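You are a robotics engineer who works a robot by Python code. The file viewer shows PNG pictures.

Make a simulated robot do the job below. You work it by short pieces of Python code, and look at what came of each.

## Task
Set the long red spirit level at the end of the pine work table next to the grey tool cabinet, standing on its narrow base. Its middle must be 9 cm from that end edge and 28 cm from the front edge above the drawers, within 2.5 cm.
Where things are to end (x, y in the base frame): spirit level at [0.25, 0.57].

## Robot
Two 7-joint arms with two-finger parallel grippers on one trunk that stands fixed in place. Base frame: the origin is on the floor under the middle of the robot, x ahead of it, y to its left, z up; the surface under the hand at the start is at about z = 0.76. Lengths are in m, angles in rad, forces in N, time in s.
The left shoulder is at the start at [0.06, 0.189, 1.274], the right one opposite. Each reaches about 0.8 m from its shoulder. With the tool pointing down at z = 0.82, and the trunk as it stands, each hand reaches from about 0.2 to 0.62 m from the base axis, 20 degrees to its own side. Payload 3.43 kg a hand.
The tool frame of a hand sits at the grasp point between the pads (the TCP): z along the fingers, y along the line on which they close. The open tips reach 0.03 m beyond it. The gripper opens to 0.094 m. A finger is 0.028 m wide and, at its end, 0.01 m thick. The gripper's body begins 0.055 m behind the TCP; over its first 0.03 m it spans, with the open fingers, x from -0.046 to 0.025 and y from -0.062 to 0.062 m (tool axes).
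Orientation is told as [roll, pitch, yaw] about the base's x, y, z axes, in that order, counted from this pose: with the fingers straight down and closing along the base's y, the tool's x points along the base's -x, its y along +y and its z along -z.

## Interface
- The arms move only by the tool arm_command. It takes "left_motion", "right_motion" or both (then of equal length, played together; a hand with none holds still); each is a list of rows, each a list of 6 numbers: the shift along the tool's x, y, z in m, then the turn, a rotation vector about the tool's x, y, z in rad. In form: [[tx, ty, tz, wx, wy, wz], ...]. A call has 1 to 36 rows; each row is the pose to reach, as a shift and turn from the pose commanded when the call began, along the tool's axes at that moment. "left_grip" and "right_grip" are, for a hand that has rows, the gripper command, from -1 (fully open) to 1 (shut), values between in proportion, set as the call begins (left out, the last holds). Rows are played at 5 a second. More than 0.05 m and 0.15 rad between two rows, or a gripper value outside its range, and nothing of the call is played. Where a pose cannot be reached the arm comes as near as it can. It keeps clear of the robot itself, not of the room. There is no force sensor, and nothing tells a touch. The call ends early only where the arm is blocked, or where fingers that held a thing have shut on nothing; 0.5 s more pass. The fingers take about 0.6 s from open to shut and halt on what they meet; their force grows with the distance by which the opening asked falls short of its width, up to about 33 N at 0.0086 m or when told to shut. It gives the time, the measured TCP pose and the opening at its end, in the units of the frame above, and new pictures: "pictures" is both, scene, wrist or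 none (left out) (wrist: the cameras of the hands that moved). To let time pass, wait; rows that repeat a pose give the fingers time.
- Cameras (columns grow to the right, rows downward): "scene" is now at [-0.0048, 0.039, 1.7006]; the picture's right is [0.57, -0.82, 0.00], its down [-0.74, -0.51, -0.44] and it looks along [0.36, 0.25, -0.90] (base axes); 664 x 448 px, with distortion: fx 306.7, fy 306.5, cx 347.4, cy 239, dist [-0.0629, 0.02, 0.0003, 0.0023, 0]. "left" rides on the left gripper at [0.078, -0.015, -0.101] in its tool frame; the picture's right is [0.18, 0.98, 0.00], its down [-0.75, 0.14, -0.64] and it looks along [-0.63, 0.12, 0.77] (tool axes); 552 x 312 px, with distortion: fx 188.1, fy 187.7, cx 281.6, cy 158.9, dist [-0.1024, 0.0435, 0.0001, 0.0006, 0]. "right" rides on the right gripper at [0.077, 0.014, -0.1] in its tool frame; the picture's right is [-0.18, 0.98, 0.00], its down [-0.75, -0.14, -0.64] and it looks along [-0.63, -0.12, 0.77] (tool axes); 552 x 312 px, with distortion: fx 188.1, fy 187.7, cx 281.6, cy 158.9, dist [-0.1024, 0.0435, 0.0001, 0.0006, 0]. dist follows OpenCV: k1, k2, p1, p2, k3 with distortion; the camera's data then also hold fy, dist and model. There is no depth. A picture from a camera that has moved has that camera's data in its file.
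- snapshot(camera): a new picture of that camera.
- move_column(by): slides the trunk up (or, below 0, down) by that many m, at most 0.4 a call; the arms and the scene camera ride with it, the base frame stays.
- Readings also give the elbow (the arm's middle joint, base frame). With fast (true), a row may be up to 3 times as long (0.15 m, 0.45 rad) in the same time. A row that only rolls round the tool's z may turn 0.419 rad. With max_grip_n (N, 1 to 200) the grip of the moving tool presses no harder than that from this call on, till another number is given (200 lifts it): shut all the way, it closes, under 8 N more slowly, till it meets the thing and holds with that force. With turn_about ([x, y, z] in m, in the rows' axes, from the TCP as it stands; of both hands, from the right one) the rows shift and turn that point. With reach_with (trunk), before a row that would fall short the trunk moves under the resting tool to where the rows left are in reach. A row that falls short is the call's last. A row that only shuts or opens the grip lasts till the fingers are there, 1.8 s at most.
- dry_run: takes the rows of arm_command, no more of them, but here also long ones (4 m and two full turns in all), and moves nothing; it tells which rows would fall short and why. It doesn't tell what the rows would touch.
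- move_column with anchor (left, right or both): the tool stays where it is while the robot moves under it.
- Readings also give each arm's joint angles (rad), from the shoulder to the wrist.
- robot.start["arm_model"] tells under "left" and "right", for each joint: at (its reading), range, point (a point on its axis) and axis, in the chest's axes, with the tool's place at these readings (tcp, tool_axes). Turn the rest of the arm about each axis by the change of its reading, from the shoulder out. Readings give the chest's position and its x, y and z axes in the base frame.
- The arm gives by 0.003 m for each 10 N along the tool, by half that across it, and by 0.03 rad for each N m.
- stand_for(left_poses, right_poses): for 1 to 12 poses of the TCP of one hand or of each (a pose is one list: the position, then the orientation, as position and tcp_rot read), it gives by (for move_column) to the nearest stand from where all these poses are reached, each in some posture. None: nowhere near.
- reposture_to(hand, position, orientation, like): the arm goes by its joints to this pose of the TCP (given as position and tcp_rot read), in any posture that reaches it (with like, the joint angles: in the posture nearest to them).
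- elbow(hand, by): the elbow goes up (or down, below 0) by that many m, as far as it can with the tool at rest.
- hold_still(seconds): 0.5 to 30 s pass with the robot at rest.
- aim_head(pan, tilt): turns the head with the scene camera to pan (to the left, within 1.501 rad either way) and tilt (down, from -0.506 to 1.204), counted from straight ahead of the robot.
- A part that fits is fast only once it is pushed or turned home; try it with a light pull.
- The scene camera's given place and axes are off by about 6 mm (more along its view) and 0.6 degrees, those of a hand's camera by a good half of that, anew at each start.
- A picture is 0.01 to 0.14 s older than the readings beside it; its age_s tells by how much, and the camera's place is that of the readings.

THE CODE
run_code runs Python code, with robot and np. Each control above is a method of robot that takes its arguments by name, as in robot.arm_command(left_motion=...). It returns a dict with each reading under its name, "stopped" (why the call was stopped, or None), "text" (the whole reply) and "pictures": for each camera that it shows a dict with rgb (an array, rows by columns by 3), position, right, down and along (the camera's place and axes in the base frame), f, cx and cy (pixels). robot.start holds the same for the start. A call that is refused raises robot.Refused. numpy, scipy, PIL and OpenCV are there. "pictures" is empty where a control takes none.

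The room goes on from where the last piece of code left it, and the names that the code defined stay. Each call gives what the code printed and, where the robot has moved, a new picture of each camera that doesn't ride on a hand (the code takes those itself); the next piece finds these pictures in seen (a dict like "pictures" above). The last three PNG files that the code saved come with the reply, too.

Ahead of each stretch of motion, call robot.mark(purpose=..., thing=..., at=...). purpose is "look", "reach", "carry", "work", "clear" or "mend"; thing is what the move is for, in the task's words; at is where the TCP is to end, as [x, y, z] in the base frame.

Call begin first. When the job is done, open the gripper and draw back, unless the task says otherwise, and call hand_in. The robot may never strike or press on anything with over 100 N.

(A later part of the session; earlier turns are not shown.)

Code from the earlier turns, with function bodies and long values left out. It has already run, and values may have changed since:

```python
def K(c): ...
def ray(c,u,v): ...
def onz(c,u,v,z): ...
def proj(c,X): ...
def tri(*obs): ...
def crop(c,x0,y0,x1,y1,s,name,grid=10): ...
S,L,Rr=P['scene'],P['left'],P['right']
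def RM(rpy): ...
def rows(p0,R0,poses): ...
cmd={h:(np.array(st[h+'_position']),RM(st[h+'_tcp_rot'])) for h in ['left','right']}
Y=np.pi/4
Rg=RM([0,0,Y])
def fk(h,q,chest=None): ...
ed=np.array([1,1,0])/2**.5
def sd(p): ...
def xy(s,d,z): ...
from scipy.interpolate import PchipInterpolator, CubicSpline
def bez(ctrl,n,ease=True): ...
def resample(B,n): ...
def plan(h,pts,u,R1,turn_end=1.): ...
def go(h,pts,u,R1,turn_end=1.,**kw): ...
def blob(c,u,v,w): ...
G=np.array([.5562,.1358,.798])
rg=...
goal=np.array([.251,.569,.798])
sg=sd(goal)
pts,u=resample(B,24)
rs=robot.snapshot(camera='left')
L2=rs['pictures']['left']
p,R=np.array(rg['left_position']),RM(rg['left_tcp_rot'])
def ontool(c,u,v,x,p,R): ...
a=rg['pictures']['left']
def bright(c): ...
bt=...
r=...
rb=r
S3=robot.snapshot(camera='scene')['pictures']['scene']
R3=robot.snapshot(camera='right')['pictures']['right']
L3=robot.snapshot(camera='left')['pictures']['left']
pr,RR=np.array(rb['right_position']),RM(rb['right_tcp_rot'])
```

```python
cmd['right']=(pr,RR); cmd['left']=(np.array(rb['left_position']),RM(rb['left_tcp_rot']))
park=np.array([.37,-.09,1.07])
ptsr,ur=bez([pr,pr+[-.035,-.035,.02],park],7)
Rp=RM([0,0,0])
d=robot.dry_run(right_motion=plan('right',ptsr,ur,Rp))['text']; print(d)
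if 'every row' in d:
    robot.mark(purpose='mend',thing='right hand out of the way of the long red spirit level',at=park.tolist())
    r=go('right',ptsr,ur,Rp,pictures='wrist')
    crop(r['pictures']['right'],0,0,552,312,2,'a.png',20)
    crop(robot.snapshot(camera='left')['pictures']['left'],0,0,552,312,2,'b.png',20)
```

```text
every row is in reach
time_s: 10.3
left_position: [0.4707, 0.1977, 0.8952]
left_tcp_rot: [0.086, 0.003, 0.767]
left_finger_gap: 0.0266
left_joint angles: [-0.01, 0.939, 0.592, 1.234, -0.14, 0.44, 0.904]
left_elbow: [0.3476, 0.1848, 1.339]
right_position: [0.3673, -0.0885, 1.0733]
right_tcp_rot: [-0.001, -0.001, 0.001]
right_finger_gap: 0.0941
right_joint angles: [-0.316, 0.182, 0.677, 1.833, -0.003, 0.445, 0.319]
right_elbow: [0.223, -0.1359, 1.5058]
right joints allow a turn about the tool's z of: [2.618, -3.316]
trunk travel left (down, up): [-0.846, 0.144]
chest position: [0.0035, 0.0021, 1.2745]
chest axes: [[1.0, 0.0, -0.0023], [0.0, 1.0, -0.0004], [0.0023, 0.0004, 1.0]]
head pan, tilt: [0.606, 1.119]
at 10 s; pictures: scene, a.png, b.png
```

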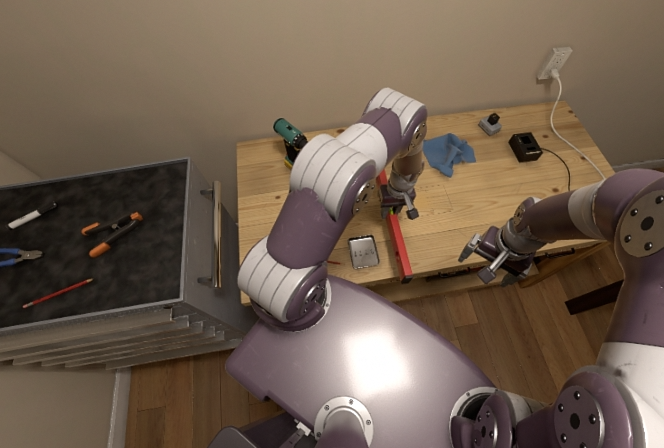

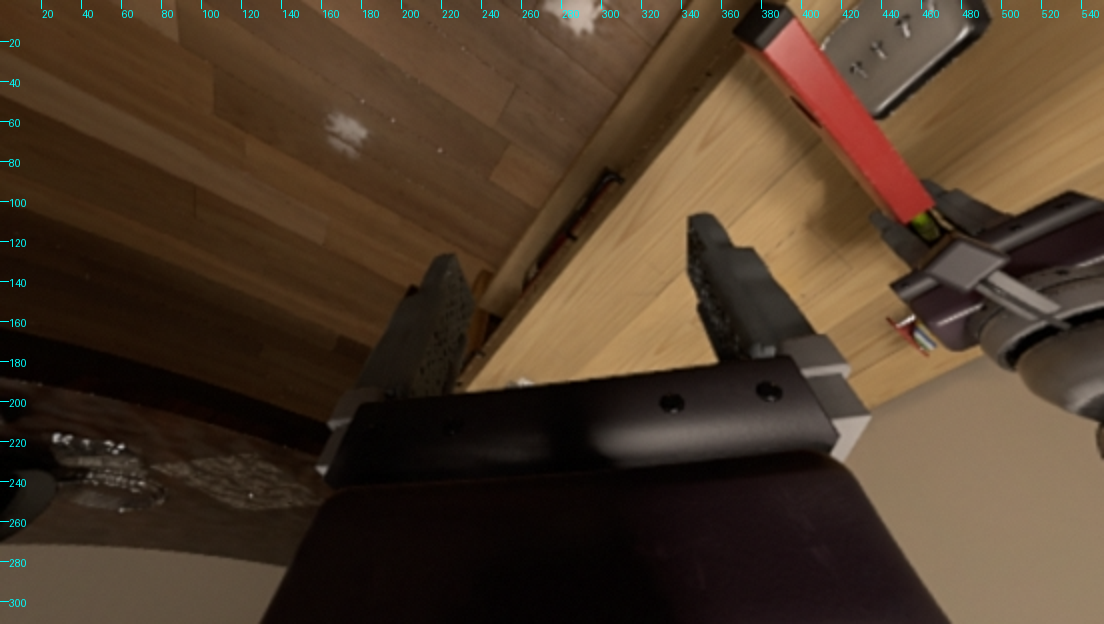

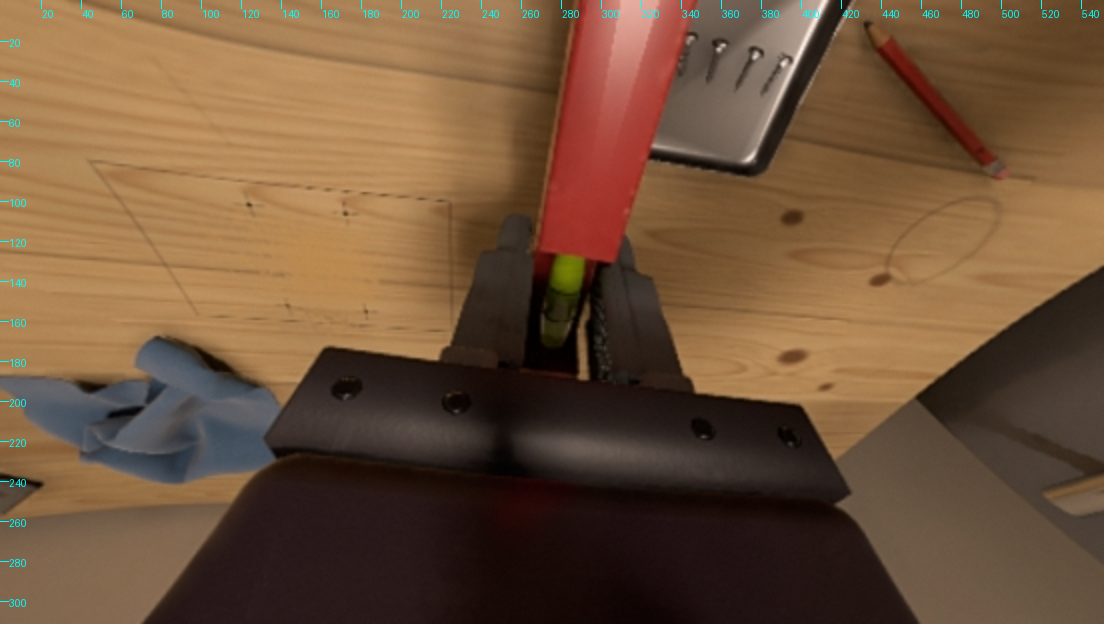

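```python
cmd['left']=(np.array(r['left_position']),RM(r['left_tcp_rot']))
cmd['right']=(np.array(r['right_position']),RM(r['right_tcp_rot']))
for tgt in [[.13,.13,.88],[.10,.10,.88],[.17,.08,.88],[.08,.17,.88],[.11,.11,.82]]:
    print(tgt,robot.dry_run(left_motion=rows(*cmd['left'],[([.35,.3,.88],Rg),([.2,.2,.87],RM([0,.7,Y])),(tgt,RM([0,1.1,Y]))]))['text'])
print('chest rim',[onz(S,u_,v_,1.15) for u_,v_ in [(330,275),(400,308),(455,350),(228,365)]])
s1=sd(cmd['left'][0]); print(s1)
W=np.array([s1,[.41,.142,.890],[.31,.128,.875],[.21,.153,.862],[.125,.225,.850],[sg[0],sg[1],.826]])
t=np.r_[0,np.cumsum(np.linalg.norm(np.diff(W,axis=0),axis=1))]
B=np.array([xy(*w) for w in PchipInterpolator(t,W)(np.linspace(0,t[-1],600))])
pts,u=resample(B,18)
lev=lambda p: np.array([p+ed*a+[0,0,z] for a in np.linspace(-.23,.23,47) for z in (-.042,.015)])
for n,o in [('bit',xy(.305,.39,.94)),('bit low',xy(.305,.42,.90)),('drill base',xy(.224,.465,.80)),('drill base2',xy(.178,.52,.80)),('drill back',xy(.155,.55,.92)),('tape',xy(.46,.39,.82)),('tray',xy(.37,.1,.78)),('handle',xy(-.035,.28,.85))]:
    print(n,round(min(np.linalg.norm(lev(p)-o,axis=1).min() for p in B),3))
cam=B+Rg@np.array([.078,-.015,-.101]); print('camera to right finger',np.linalg.norm(cam-(cmd['right'][0]+[0,.06,-.03]),axis=1).min())
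print(robot.dry_run(left_motion=plan('left',pts,u,Rg,.3))['text'])
```

```text
[0.13, 0.13, 0.88] every row is in reach
[0.1, 0.1, 0.88] every row is in reach
[0.17, 0.08, 0.88] every row is in reach
[0.08, 0.17, 0.88] every row is in reach
[0.11, 0.11, 0.82] every row is in reach
chest rim [array([0.1333, 0.1745, 1.15  ]), array([0.1544, 0.0337, 1.15  ]), array([ 0.1452, -0.0816,  1.15  ]), array([-0.0959,  0.2219,  1.15  ])]
[0.5042 0.1686 0.8952]
bit 0.06
bit low 0.063
drill base 0.079
drill base2 0.083
drill back 0.108
tape 0.032
tray 0.062
handle 0.122
camera to right finger 0.17726447750683527
every row is in reach
at 10 s; pictures: scene
```

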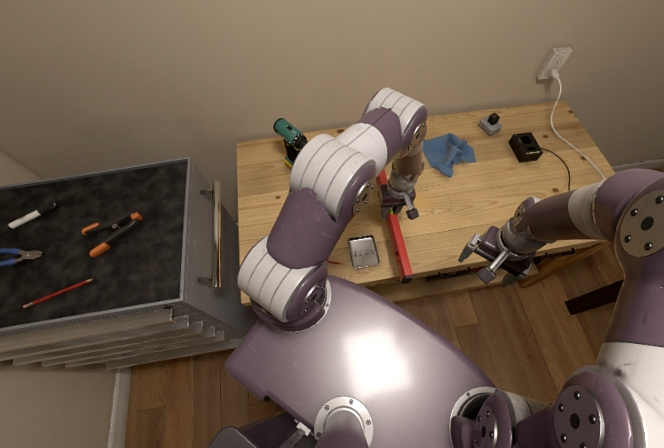

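```python
robot.mark(purpose='carry',thing='long red spirit level',at=goal.tolist())
r=go('left',pts,u,Rg,.3,pictures='both')
L4=robot.snapshot(camera='left')['pictures']['left']; S4=r['pictures']['scene']
crop(L4,0,0,552,312,2,'a.png',20); crop(S4,180,80,420,320,4,'b.png'); crop(bright(L4),210,90,360,200,7,'c.png')
print(cmd['left'][0])
```

```text
time_s: 15.2
left_position: [0.2503, 0.568, 0.8258]
left_tcp_rot: [0.002, -0.003, 0.786]
left_finger_gap: 0.0266
left_joint angles: [1.107, 1.381, 0.082, 1.417, -0.003, 0.258, -0.319]
left_elbow: [0.201, 0.4721, 1.2848]
right_position: [0.3671, -0.0882, 1.0738]
right_tcp_rot: [-0.003, -0.001, 0.001]
right_finger_gap: 0.0941
right_joint angles: [-0.311, 0.22, 0.599, 1.883, -0.002, 0.436, 0.311]
right_elbow: [0.2261, -0.1342, 1.5087]
left joints allow a turn about the tool's z of: [2.618, -3.316]
trunk travel left (down, up): [-0.846, 0.144]
chest position: [0.0017, 0.002, 1.2717]
chest axes: [[1.0, 0.0, -0.0012], [0.0, 1.0, -0.0021], [0.0012, 0.0021, 1.0]]
head pan, tilt: [0.606, 1.119]
[0.251 0.569 0.826]
at 15 s; pictures: scene, a.png, b.png, c.png
```

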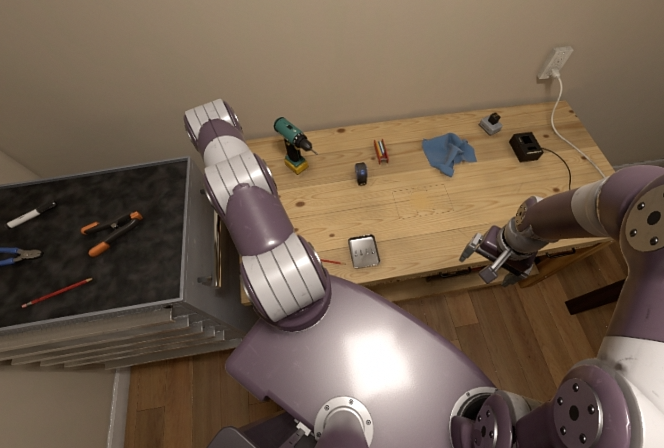

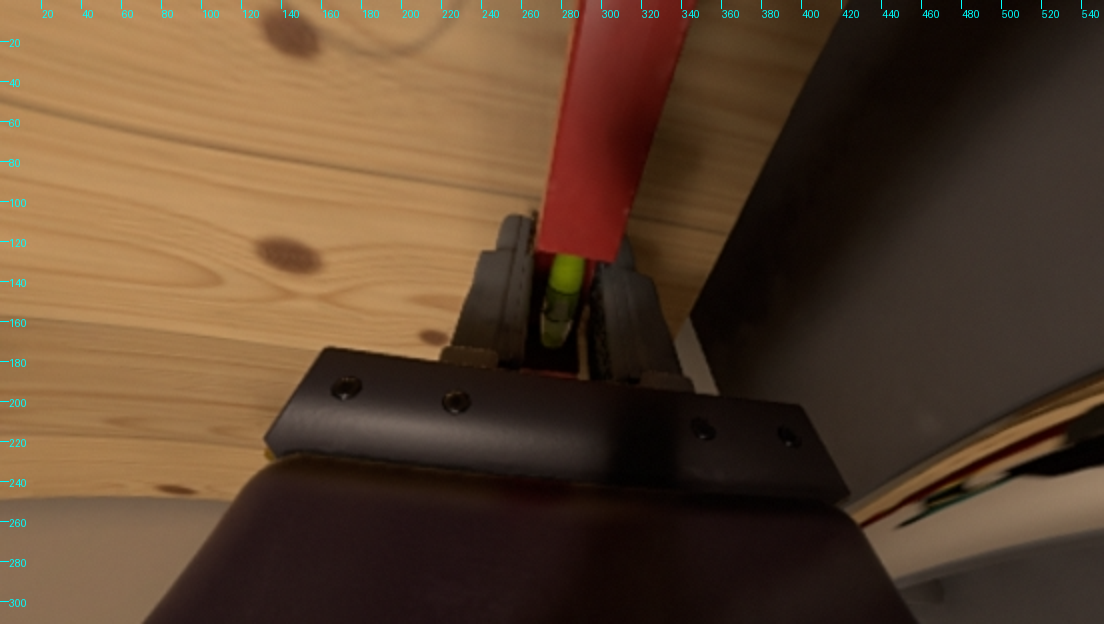

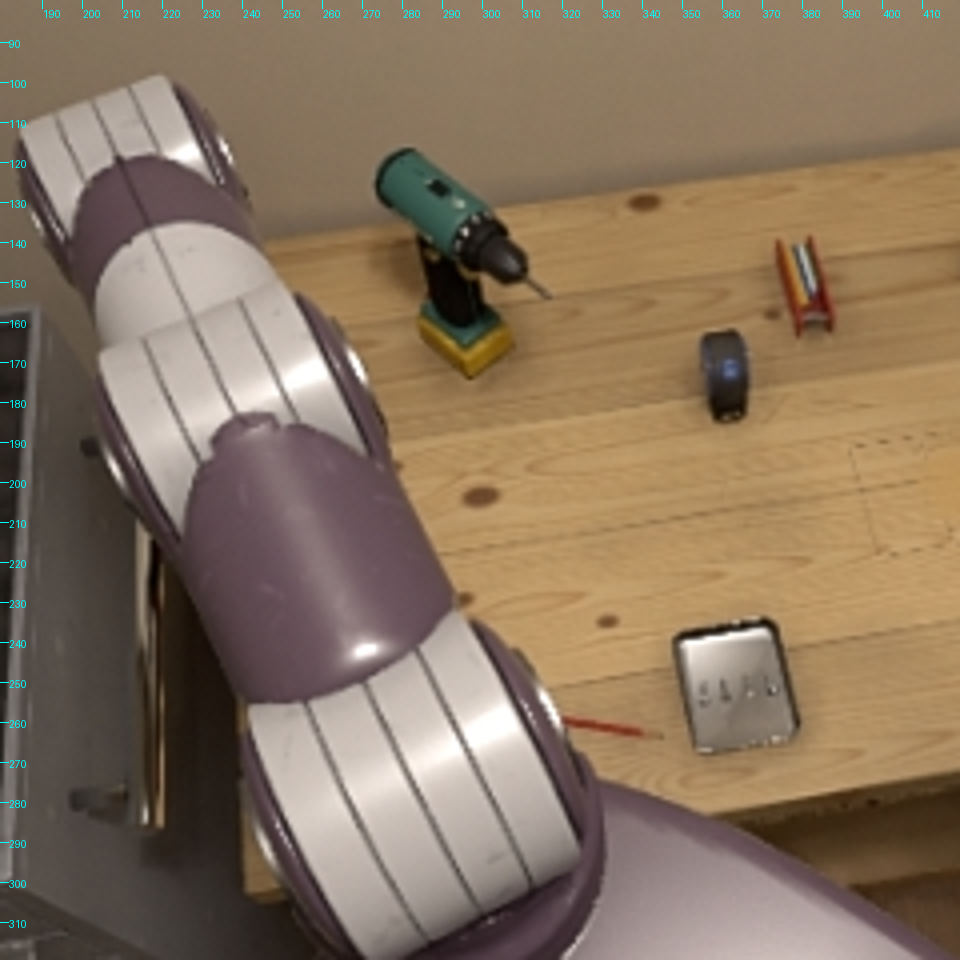

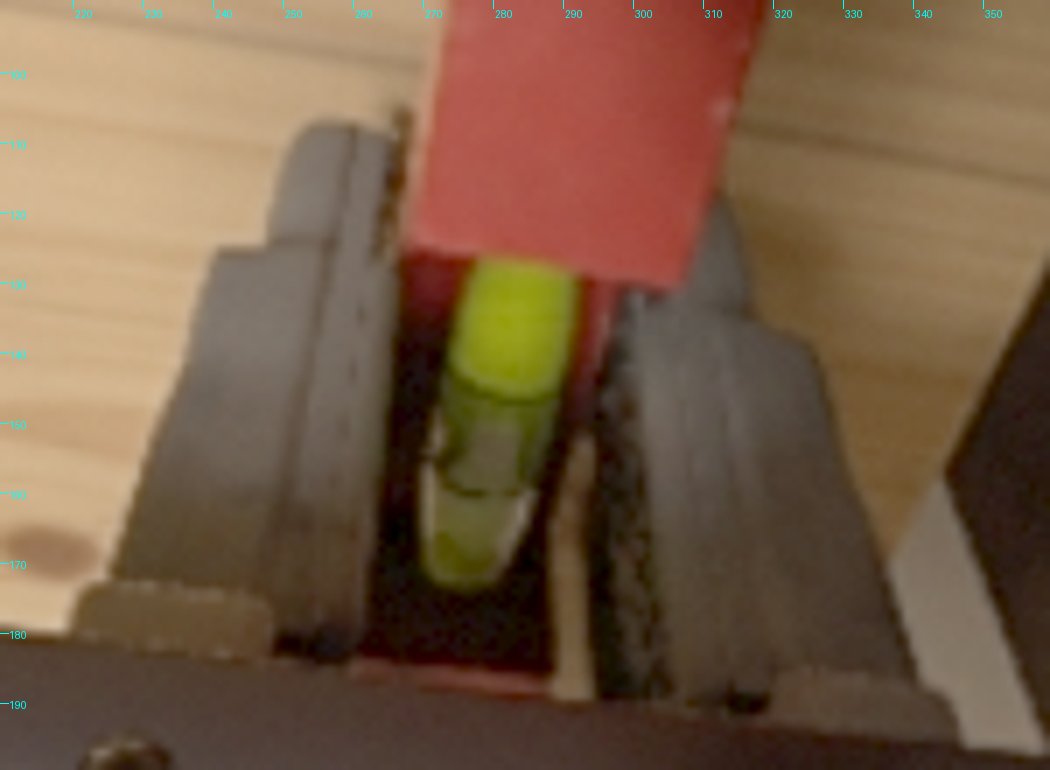

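```python
print('end edge',[sd(onz(L4,u_,v_,.757)) for u_,v_ in [(419,0),(359,127),(345,157)]])
pm=np.array(r['left_position']); print('tcp',sd(pm))
goal=np.array([.253,.571,.7980])
cmd['left']=(pm,Rg)
pts=[pm+(goal-pm)*np.array([a,a,b]) for a,b in [(.5,.3),(.9,.6),(1,.8),(1,.93),(1,1)]]
robot.mark(purpose='carry',thing='long red spirit level',at=goal.tolist())
r=go('left',pts,np.linspace(.2,1,5),Rg,pictures='wrist')
L5=robot.snapshot(camera='left')['pictures']['left']
crop(L5,0,0,552,312,2,'a.png',20); crop(bright(L5),210,90,360,200,7,'c.png')
crop(robot.snapshot(camera='right')['pictures']['right'],352,0,552,150,5,'b.png')
```

```text
end edge [array([0.0057, 0.1734, 0.757 ]), array([0.0028, 0.2782, 0.757 ]), array([0.0015, 0.3191, 0.757 ])]
tcp [0.0865 0.2746 0.8258]
time_s: 16.4
left_position: [0.2526, 0.5718, 0.8005]
left_tcp_rot: [0.002, -0.001, 0.786]
left_finger_gap: 0.0266
left_joint angles: [1.105, 1.478, 0.068, 1.311, -0.005, 0.283, -0.316]
left_elbow: [0.2037, 0.4736, 1.2566]
right_position: [0.3669, -0.0889, 1.0738]
right_tcp_rot: [-0.001, -0.001, 0.001]
right_finger_gap: 0.0941
right_joint angles: [-0.311, 0.222, 0.599, 1.883, -0.002, 0.436, 0.312]
right_elbow: [0.2244, -0.1392, 1.5067]
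left joints allow a turn about the tool's z of: [2.618, -3.316]
trunk travel left (down, up): [-0.843, 0.147]
chest position: [0.0015, 0.0017, 1.2697]
chest axes: [[1.0, 0.0, -0.001], [0.0, 1.0, -0.0012], [0.001, 0.0012, 1.0]]
head pan, tilt: [0.606, 1.119]
at 16 s; pictures: scene, a.png, c.png, b.png
```

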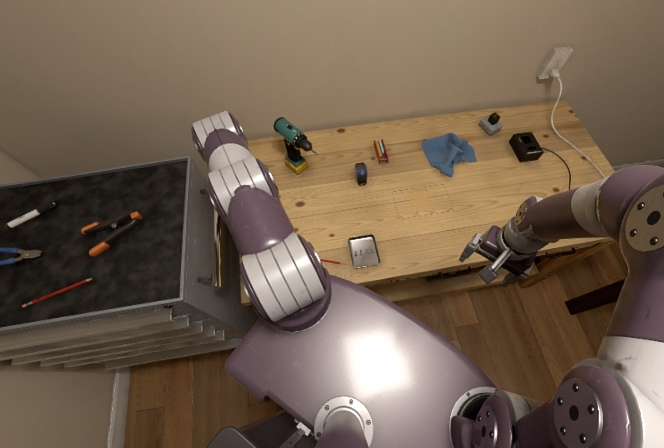

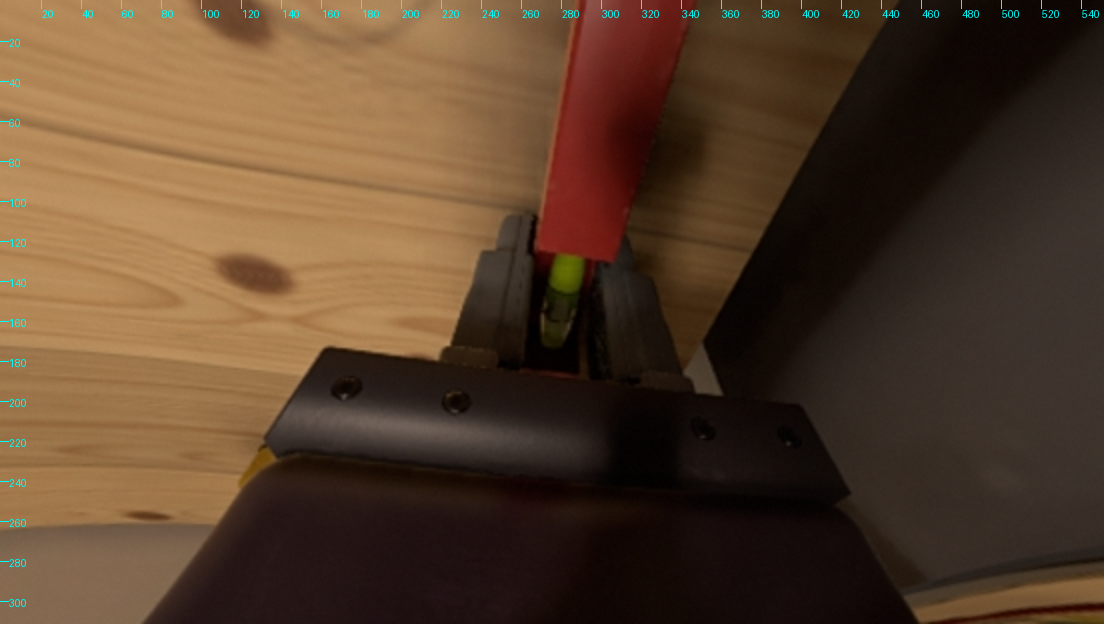

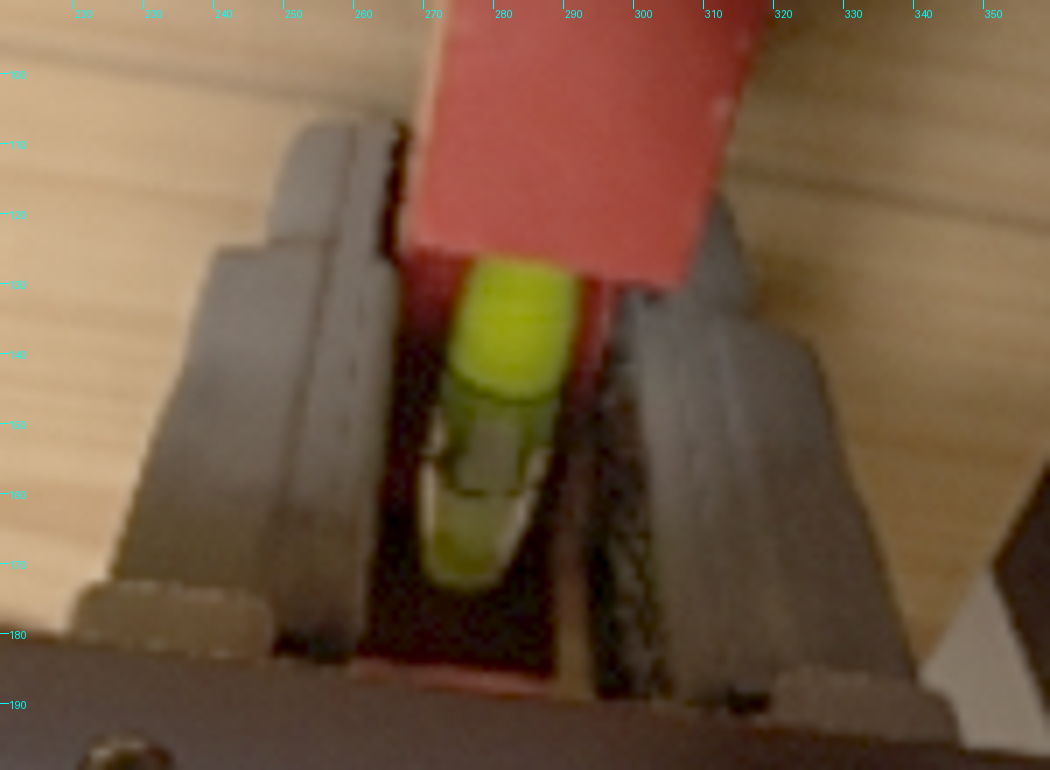

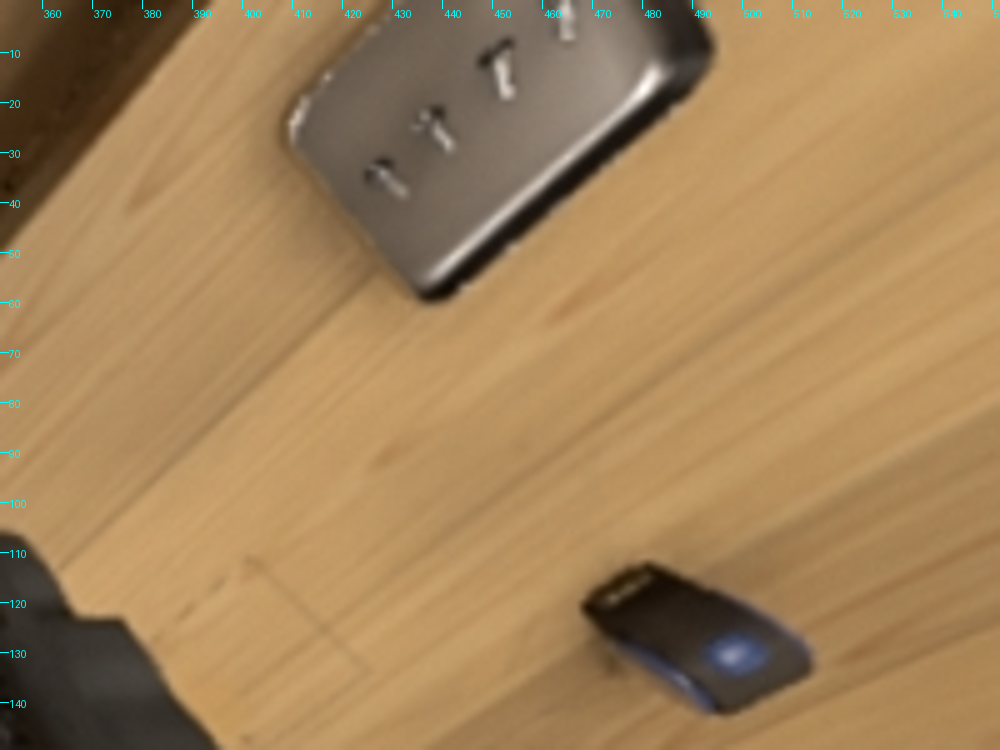

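```python
end=np.array([.245,.46,.97])
robot.mark(purpose='clear',thing='long red spirit level',at=end.tolist())
r=robot.arm_command(left_motion=[[0]*6],left_grip=-0.5); print(r['left_finger_gap'],r['left_position'],r['stopped'])
if r['left_finger_gap']>.055:
    pts,u=bez([goal,goal+[0,0,.10],goal+[0,0,.16],end],10)
    r=go('left',pts,u,Rg)
L6=robot.snapshot(camera='left')['pictures']['left']
crop(L6,0,0,552,312,2,'a.png',20); crop(bright(L6),280,0,460,200,5,'b.png')
```

```text
0.07 [0.2523, 0.572, 0.7979] None
time_s: 19.5
left_position: [0.2434, 0.4612, 0.9695]
left_tcp_rot: [-0.004, -0.003, 0.784]
left_finger_gap: 0.07
left_joint angles: [0.981, 0.773, 0.23, 2.033, 0.047, 0.103, -0.243]
left_elbow: [0.2072, 0.4081, 1.4424]
right_position: [0.367, -0.0884, 1.0738]
right_tcp_rot: [-0.003, -0.001, 0.001]
right_finger_gap: 0.0941
right_joint angles: [-0.312, 0.222, 0.599, 1.883, -0.003, 0.436, 0.314]
right_elbow: [0.2244, -0.1392, 1.5067]
left joints allow a turn about the tool's z of: [2.793, -3.316]
trunk travel left (down, up): [-0.843, 0.147]
chest position: [0.0015, 0.0016, 1.2696]
chest axes: [[1.0, 0.0, -0.0011], [0.0, 1.0, -0.0012], [0.0011, 0.0012, 1.0]]
head pan, tilt: [0.606, 1.119]
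at 19 s; pictures: scene, a.png, b.png
```

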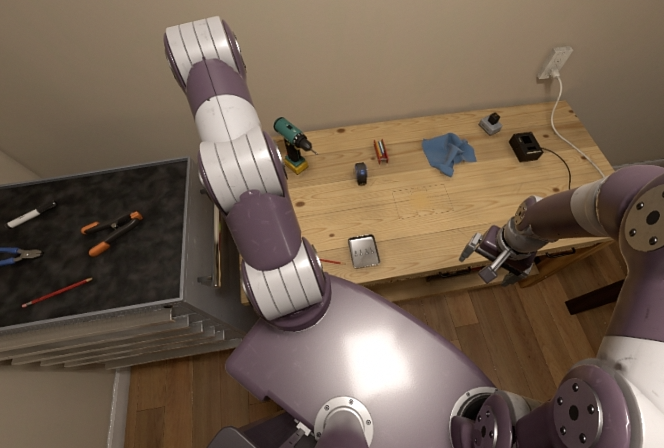

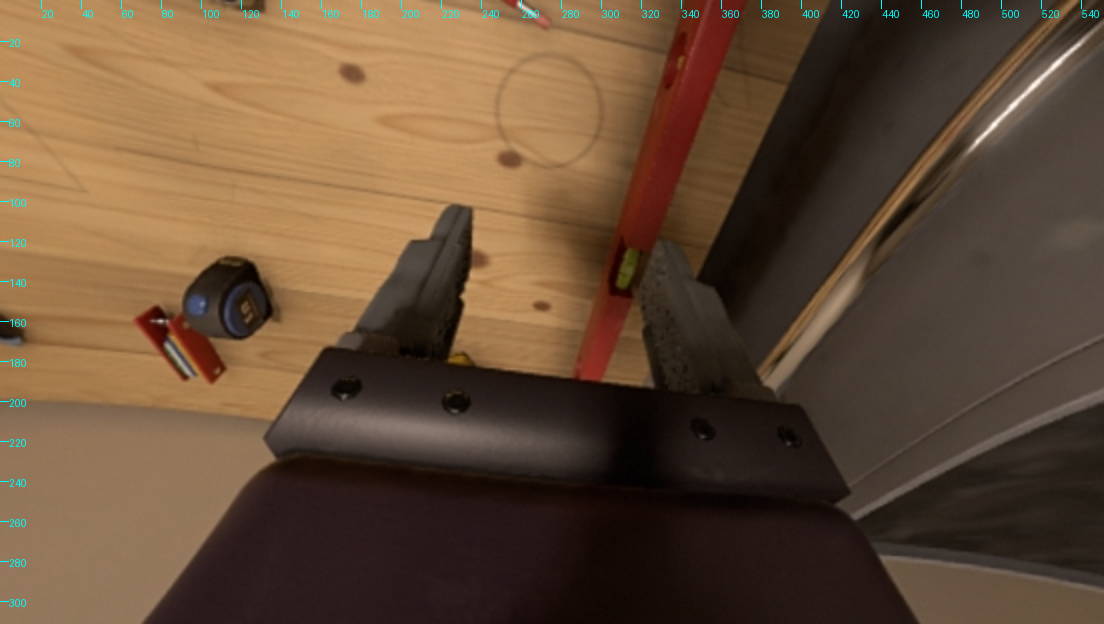

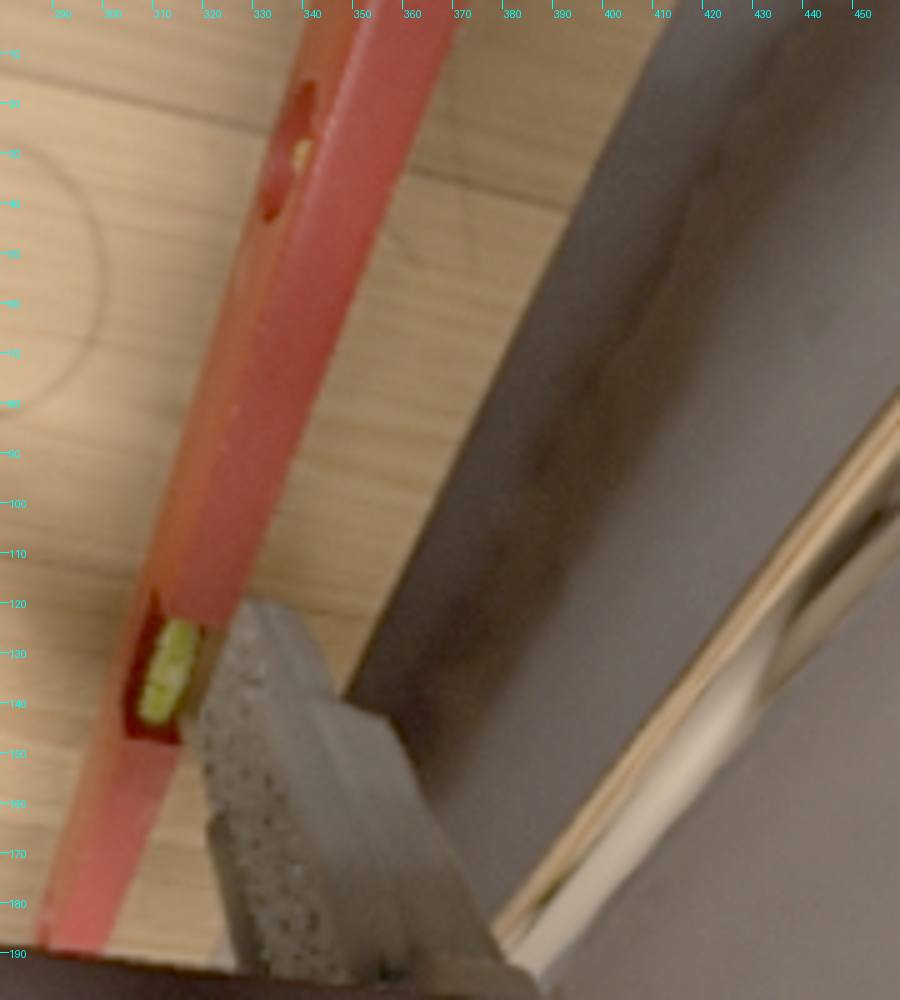

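```python
M=np.mean([onz(L6,u_,v_,.813) for u_,v_ in [(313,123),(325.5,124.5),(304.5,147),(316,148.5)]],0)
e=np.mean([sd(onz(L6,u_,v_,.757))[0] for u_,v_ in [(415,0),(393.5,42),(349,138)]])
print('middle',M,'from end',sd(M)[0]-e,'from front',sd(M)[1]+.003)
print('bottom edge',[sd(onz(L6,u_,v_,.757)) for u_,v_ in [(341,0),(308,115)]])
```

```text
middle [0.2503 0.5636 0.813 ] from end 0.08641815298098053 from front 0.27446297246610296
bottom edge [array([0.0989, 0.0914, 0.757 ]), array([0.0971, 0.2628, 0.757 ])]
at 19 s; pictures: none, as the robot has not moved
```

Request:
hand_in()

```text
Handed in.
```

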